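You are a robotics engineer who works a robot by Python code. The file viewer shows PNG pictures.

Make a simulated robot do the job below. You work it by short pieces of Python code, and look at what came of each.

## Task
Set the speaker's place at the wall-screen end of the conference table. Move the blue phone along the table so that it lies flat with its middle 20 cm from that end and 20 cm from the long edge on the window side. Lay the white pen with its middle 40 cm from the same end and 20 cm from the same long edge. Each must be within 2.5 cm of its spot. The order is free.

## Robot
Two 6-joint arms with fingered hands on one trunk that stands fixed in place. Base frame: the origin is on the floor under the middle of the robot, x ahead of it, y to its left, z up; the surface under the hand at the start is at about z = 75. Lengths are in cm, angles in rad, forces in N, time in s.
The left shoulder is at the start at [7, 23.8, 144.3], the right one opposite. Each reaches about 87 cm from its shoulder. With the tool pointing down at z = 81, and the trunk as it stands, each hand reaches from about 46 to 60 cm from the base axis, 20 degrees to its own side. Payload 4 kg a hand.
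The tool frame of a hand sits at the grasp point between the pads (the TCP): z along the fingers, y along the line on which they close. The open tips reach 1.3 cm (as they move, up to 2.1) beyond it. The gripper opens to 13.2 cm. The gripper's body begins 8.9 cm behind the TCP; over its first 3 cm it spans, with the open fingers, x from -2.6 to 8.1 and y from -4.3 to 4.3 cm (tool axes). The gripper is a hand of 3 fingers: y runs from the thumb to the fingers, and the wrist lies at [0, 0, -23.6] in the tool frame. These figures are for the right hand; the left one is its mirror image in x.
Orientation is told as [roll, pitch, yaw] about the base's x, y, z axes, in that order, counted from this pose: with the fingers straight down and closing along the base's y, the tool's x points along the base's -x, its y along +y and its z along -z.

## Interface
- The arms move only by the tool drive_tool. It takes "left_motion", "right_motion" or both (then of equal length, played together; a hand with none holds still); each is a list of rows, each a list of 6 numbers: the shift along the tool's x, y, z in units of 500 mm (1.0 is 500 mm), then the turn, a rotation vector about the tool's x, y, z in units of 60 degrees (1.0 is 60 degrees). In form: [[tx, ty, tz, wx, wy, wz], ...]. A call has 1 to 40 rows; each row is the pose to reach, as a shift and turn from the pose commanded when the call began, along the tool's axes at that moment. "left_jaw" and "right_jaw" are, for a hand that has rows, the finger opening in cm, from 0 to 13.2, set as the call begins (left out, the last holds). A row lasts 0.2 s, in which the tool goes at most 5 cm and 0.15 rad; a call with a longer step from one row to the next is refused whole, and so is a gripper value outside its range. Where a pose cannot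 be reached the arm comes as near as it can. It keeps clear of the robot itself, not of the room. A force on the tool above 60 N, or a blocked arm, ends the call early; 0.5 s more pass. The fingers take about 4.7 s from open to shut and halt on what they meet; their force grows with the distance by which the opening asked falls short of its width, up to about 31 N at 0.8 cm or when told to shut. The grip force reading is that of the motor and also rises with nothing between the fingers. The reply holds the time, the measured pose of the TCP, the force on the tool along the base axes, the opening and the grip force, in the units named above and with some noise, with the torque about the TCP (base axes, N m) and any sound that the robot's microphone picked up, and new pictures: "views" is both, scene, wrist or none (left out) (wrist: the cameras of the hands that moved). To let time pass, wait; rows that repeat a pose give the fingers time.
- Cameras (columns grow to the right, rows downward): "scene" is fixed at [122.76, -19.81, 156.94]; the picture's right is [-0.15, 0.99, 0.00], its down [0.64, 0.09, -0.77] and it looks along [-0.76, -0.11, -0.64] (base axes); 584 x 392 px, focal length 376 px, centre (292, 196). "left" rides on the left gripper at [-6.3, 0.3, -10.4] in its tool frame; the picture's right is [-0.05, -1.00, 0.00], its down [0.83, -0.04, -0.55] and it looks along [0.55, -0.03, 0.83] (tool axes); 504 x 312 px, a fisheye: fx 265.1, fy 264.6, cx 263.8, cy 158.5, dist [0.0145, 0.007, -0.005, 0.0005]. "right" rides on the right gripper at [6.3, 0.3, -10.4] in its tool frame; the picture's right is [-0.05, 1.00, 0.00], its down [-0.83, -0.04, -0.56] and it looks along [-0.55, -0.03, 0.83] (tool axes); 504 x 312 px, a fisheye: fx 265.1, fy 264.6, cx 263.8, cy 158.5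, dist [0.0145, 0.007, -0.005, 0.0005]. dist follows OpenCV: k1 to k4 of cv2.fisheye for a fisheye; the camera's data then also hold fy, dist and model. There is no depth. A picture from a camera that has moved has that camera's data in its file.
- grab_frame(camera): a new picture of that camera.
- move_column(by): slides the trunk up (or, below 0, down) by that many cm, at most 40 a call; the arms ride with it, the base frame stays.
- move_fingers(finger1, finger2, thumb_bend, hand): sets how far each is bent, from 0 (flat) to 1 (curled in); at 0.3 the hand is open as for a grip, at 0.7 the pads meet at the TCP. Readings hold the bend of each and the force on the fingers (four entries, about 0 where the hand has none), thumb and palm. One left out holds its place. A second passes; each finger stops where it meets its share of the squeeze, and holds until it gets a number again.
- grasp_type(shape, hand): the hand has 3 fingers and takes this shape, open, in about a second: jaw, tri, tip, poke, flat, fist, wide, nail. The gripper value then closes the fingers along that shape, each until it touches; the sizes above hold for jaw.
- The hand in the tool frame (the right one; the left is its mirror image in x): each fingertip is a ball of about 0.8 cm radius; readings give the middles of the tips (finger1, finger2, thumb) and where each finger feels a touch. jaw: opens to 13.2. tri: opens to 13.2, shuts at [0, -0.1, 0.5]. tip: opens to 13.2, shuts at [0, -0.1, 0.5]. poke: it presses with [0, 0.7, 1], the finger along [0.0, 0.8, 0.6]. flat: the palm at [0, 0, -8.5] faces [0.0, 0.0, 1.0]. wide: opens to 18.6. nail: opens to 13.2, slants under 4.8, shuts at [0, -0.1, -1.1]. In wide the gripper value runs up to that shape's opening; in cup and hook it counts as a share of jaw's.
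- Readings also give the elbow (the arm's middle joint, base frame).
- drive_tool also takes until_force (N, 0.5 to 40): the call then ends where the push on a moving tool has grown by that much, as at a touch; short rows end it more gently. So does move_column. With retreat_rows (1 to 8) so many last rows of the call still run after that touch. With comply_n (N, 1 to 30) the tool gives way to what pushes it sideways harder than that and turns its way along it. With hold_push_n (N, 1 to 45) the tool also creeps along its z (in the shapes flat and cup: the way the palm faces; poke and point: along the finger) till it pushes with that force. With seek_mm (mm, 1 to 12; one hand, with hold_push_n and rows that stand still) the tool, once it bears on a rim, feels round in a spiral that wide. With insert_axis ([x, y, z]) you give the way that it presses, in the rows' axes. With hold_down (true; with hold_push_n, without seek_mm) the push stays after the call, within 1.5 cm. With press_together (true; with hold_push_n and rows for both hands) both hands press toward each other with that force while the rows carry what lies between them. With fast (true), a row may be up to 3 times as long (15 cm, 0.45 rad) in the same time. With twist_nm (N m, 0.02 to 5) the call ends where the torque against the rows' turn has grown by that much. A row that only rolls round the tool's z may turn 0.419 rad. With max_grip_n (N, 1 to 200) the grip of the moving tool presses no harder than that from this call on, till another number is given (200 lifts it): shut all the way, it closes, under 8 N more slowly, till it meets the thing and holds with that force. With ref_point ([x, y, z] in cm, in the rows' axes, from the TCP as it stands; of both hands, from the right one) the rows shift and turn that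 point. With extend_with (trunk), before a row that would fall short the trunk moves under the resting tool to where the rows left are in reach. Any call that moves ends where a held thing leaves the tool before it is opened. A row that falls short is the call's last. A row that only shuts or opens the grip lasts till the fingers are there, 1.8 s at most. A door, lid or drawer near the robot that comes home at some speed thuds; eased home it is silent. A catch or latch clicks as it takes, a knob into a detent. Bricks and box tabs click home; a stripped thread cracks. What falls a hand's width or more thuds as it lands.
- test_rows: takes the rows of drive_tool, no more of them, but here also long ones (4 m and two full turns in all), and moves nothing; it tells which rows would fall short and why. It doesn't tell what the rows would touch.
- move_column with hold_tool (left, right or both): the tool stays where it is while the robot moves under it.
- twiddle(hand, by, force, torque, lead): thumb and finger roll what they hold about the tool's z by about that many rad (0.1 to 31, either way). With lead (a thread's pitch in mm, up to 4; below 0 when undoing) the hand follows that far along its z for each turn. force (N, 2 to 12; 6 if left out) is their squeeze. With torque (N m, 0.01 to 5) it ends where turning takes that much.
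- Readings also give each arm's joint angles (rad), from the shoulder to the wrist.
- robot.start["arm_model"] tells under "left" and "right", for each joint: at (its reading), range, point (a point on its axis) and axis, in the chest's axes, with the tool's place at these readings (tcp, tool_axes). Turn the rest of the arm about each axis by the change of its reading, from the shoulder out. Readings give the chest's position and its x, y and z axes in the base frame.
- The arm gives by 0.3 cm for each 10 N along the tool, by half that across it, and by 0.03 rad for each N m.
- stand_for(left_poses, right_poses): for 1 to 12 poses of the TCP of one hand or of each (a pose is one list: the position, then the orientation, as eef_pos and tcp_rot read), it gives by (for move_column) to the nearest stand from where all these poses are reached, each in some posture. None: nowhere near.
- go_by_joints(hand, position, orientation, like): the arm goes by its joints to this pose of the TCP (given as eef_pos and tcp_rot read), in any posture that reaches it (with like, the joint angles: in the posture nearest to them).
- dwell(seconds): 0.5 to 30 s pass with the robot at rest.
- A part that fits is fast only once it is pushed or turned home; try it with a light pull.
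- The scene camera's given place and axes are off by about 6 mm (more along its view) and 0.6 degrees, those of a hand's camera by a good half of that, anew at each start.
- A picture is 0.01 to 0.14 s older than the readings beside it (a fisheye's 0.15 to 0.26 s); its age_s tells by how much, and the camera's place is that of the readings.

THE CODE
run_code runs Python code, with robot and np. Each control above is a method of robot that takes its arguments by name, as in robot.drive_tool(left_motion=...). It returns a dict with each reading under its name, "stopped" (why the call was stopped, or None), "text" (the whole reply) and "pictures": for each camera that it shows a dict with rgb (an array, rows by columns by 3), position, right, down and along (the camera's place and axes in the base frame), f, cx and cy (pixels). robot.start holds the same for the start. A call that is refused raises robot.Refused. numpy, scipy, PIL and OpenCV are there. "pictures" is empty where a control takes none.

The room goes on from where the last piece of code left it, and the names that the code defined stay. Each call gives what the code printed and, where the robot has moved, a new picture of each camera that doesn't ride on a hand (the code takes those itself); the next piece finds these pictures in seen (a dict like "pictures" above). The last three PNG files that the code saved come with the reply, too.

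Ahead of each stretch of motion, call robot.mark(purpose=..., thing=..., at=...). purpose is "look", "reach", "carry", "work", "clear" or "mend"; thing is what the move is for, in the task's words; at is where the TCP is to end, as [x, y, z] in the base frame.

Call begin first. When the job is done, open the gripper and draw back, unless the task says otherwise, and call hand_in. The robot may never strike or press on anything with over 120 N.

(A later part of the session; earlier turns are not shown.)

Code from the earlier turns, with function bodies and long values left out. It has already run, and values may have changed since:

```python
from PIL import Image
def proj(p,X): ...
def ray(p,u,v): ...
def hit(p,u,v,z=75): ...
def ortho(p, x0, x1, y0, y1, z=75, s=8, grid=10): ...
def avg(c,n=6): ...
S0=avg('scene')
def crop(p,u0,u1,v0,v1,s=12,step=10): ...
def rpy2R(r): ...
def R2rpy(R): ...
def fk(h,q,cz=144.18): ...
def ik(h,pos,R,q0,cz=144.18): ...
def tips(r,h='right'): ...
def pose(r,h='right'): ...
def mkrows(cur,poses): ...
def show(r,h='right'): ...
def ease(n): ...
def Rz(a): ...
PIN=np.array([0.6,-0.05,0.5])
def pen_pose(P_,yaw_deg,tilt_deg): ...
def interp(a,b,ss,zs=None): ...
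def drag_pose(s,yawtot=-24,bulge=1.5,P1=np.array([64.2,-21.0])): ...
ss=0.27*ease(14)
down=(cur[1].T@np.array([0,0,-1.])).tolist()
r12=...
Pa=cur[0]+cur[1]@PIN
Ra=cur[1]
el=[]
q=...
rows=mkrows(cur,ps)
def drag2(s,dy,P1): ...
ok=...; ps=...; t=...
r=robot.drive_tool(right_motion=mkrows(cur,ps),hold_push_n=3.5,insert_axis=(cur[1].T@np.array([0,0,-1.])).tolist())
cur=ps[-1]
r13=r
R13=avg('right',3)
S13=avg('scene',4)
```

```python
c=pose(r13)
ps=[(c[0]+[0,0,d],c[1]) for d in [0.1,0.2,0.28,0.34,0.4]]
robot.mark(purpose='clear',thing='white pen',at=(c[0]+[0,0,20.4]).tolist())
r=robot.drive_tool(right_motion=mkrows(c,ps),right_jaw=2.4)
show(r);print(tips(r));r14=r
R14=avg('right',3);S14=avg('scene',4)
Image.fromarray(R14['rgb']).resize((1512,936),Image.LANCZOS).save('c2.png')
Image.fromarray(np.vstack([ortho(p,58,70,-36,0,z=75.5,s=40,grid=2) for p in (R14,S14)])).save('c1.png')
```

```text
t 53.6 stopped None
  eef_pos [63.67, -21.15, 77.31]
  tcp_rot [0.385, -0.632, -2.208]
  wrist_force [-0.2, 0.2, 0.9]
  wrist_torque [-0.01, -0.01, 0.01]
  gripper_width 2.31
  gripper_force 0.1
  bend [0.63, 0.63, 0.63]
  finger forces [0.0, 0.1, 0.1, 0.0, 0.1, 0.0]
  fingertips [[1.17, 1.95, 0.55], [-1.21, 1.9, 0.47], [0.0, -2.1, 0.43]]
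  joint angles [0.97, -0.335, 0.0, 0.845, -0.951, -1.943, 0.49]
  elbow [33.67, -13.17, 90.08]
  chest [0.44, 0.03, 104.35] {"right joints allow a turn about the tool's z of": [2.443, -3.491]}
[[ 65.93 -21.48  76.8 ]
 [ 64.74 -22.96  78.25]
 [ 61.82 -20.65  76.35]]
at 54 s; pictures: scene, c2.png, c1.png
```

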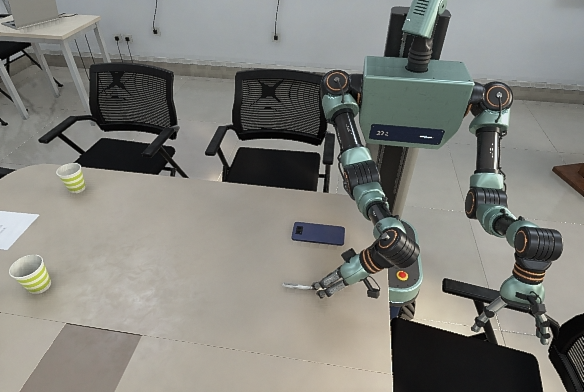

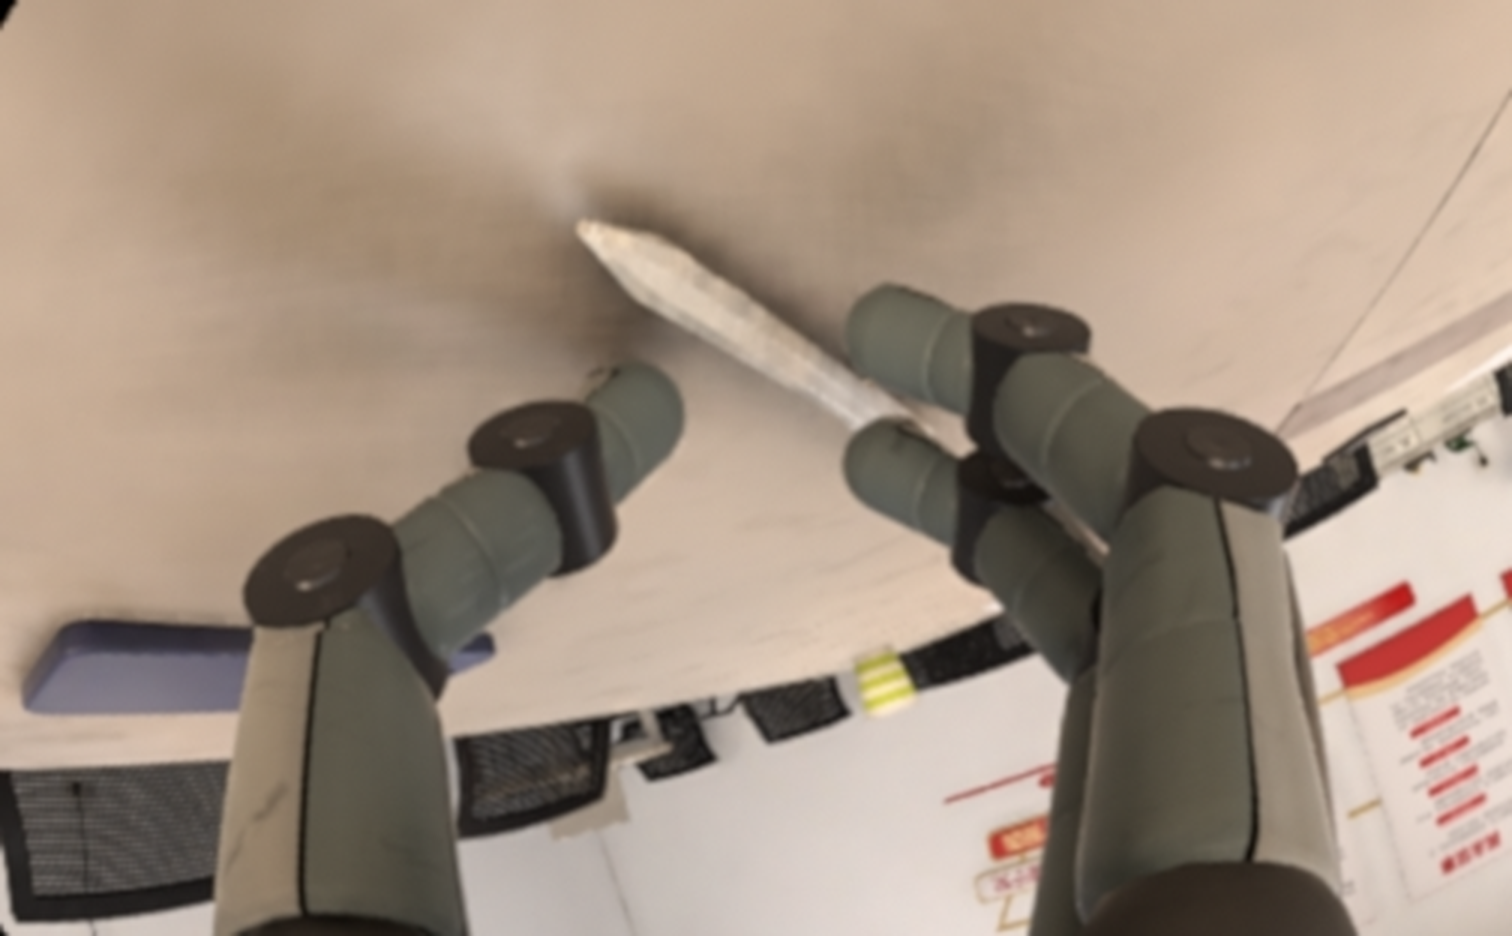

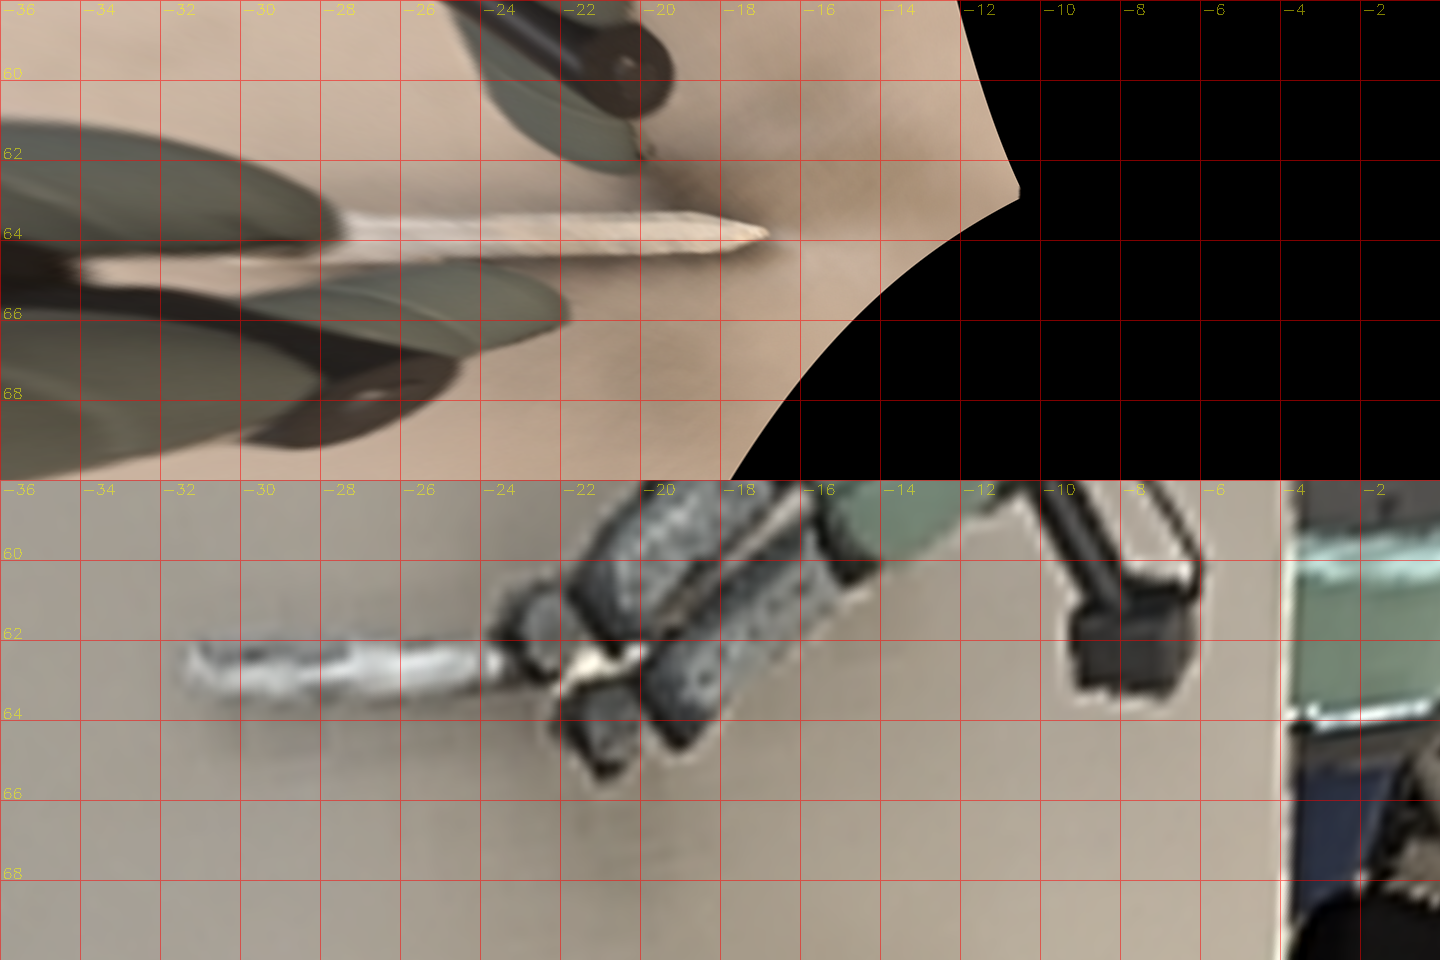

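```python
robot.mark(purpose='clear',thing='white pen',at=(c[0]+[0,0,20.4]).tolist())
r=robot.move_column(by=20)
show(r);r15=r
R15=avg('right',3);S15=avg('scene',6)
Image.fromarray(np.hstack([ortho(p,18,72,-40,2,z=75.5,s=18,grid=4) for p in (S15,R15)])).save('c1.png')
Image.fromarray(np.vstack([crop(S0,0,200,150,310,4),crop(S15,0,200,150,310,4)])).save('c2.png')
Image.fromarray(crop(S15,270,400,185,305,9)).save('c3.png')
```

```text
t 56.5 stopped None
  eef_pos [63.81, -21.2, 97.23]
  tcp_rot [0.385, -0.632, -2.208]
  wrist_force [-0.3, -0.5, 1.9]
  wrist_torque [0.0, 0.0, 0.0]
  gripper_width 2.31
  gripper_force 0.0
  bend [0.63, 0.63, 0.63]
  finger forces [0.0, 0.1, 0.0, 0.0, 0.0, 0.0]
  fingertips [[1.17, 1.95, 0.55], [-1.21, 1.9, 0.47], [0.0, -2.1, 0.43]]
  joint angles [0.97, -0.333, 0.0, 0.841, -0.951, -1.939, 0.492]
  elbow [33.81, -13.38, 109.89]
  chest [0.41, 0.14, 124.37] {}
at 57 s; pictures: scene, c1.png, c2.png, c3.png
```

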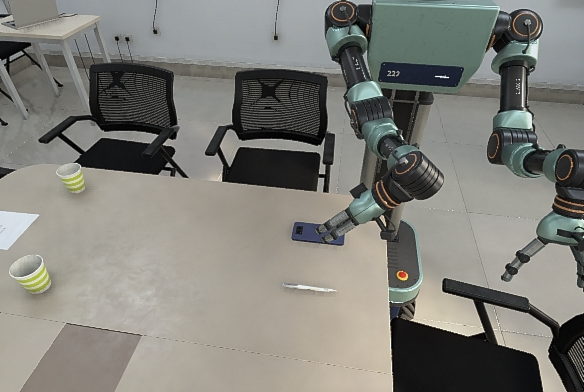

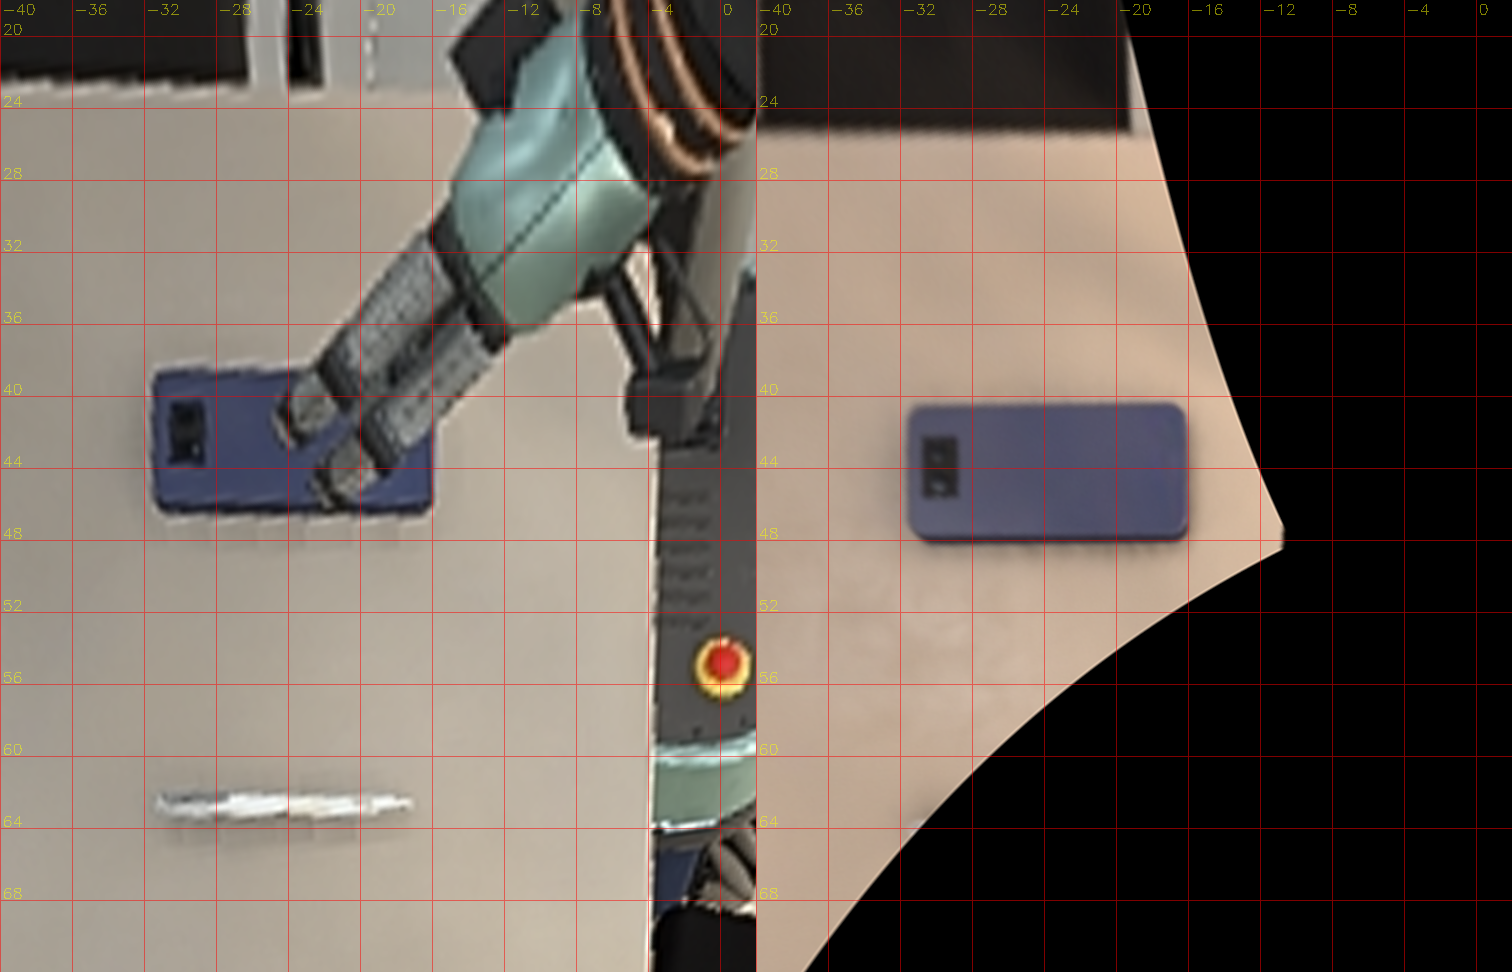

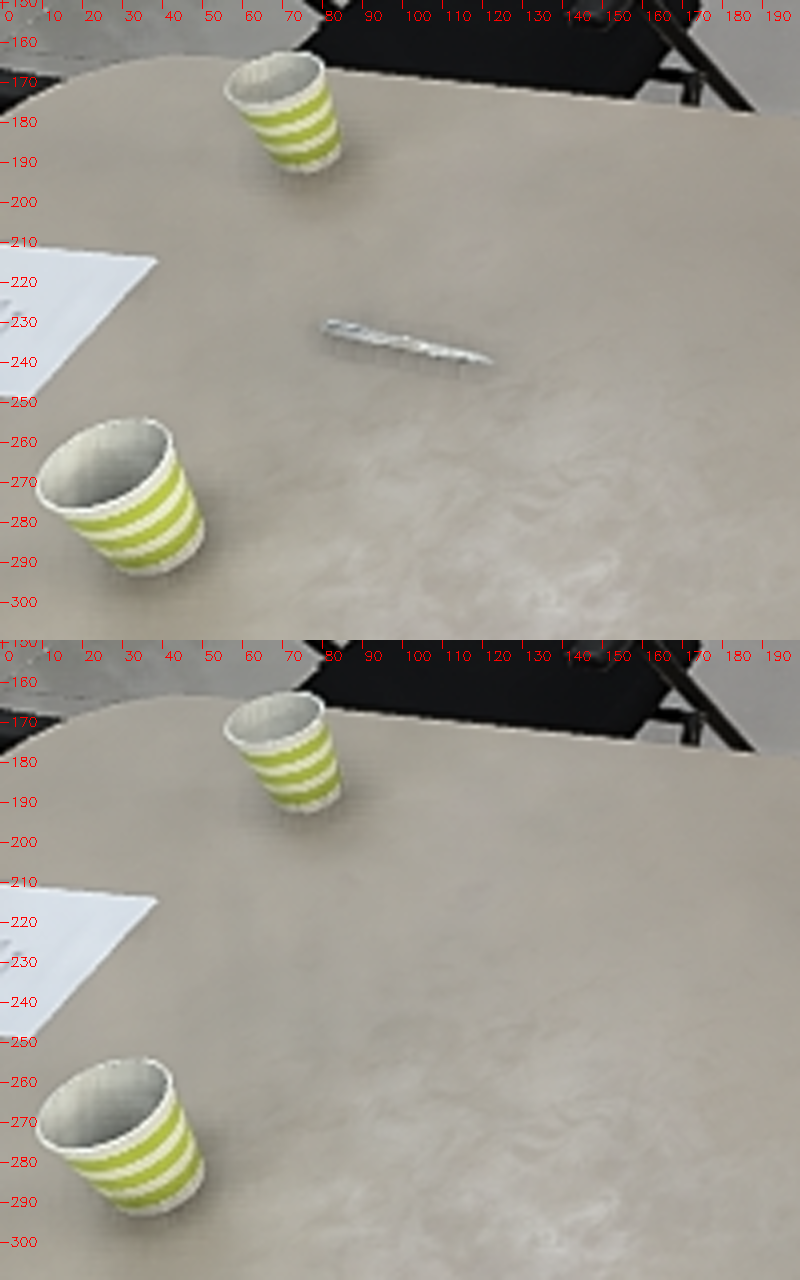

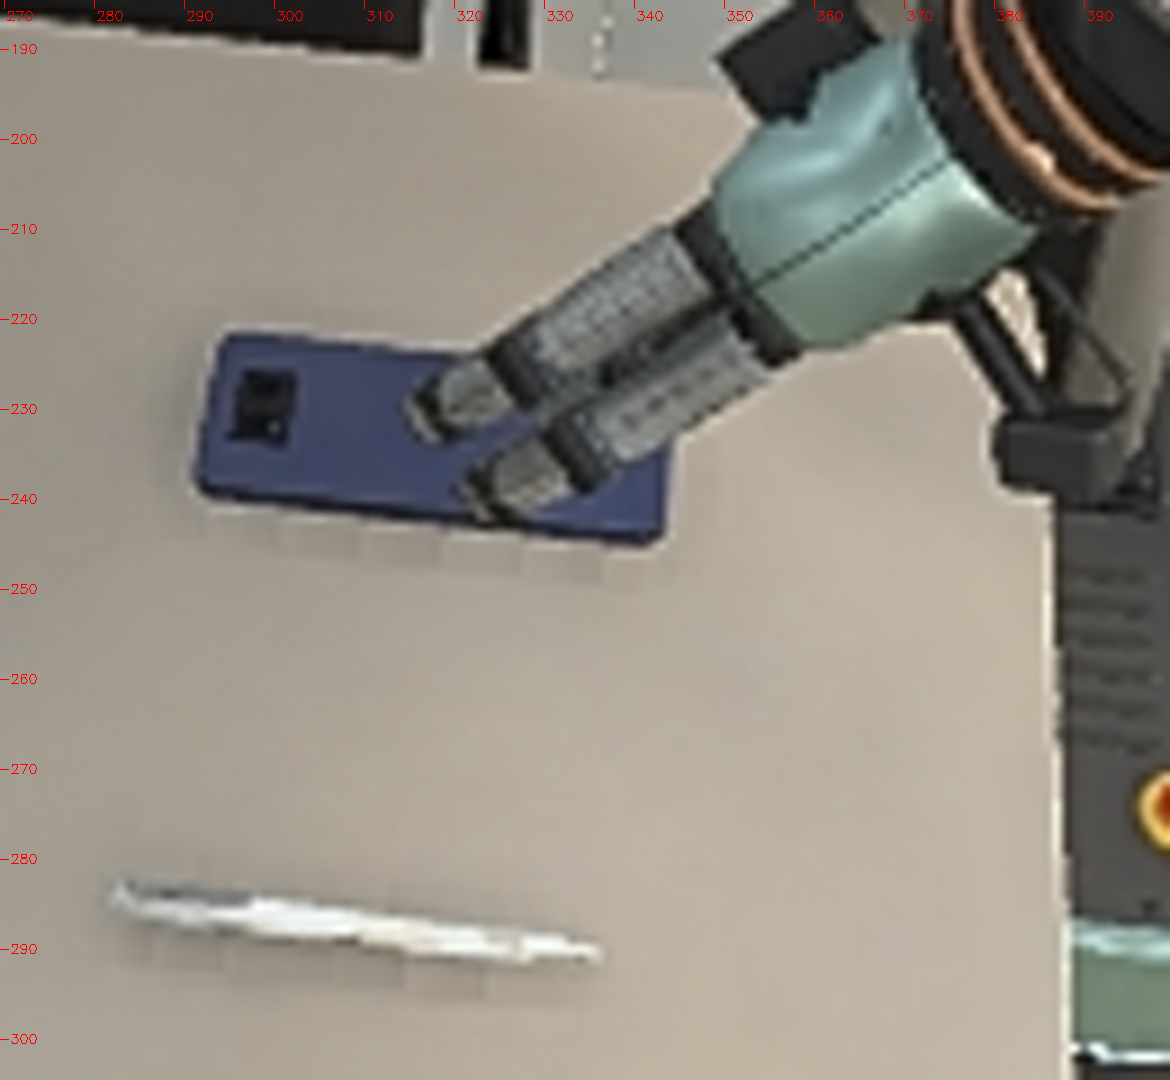

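Request:
hand_in()

```text
Handed in.
```

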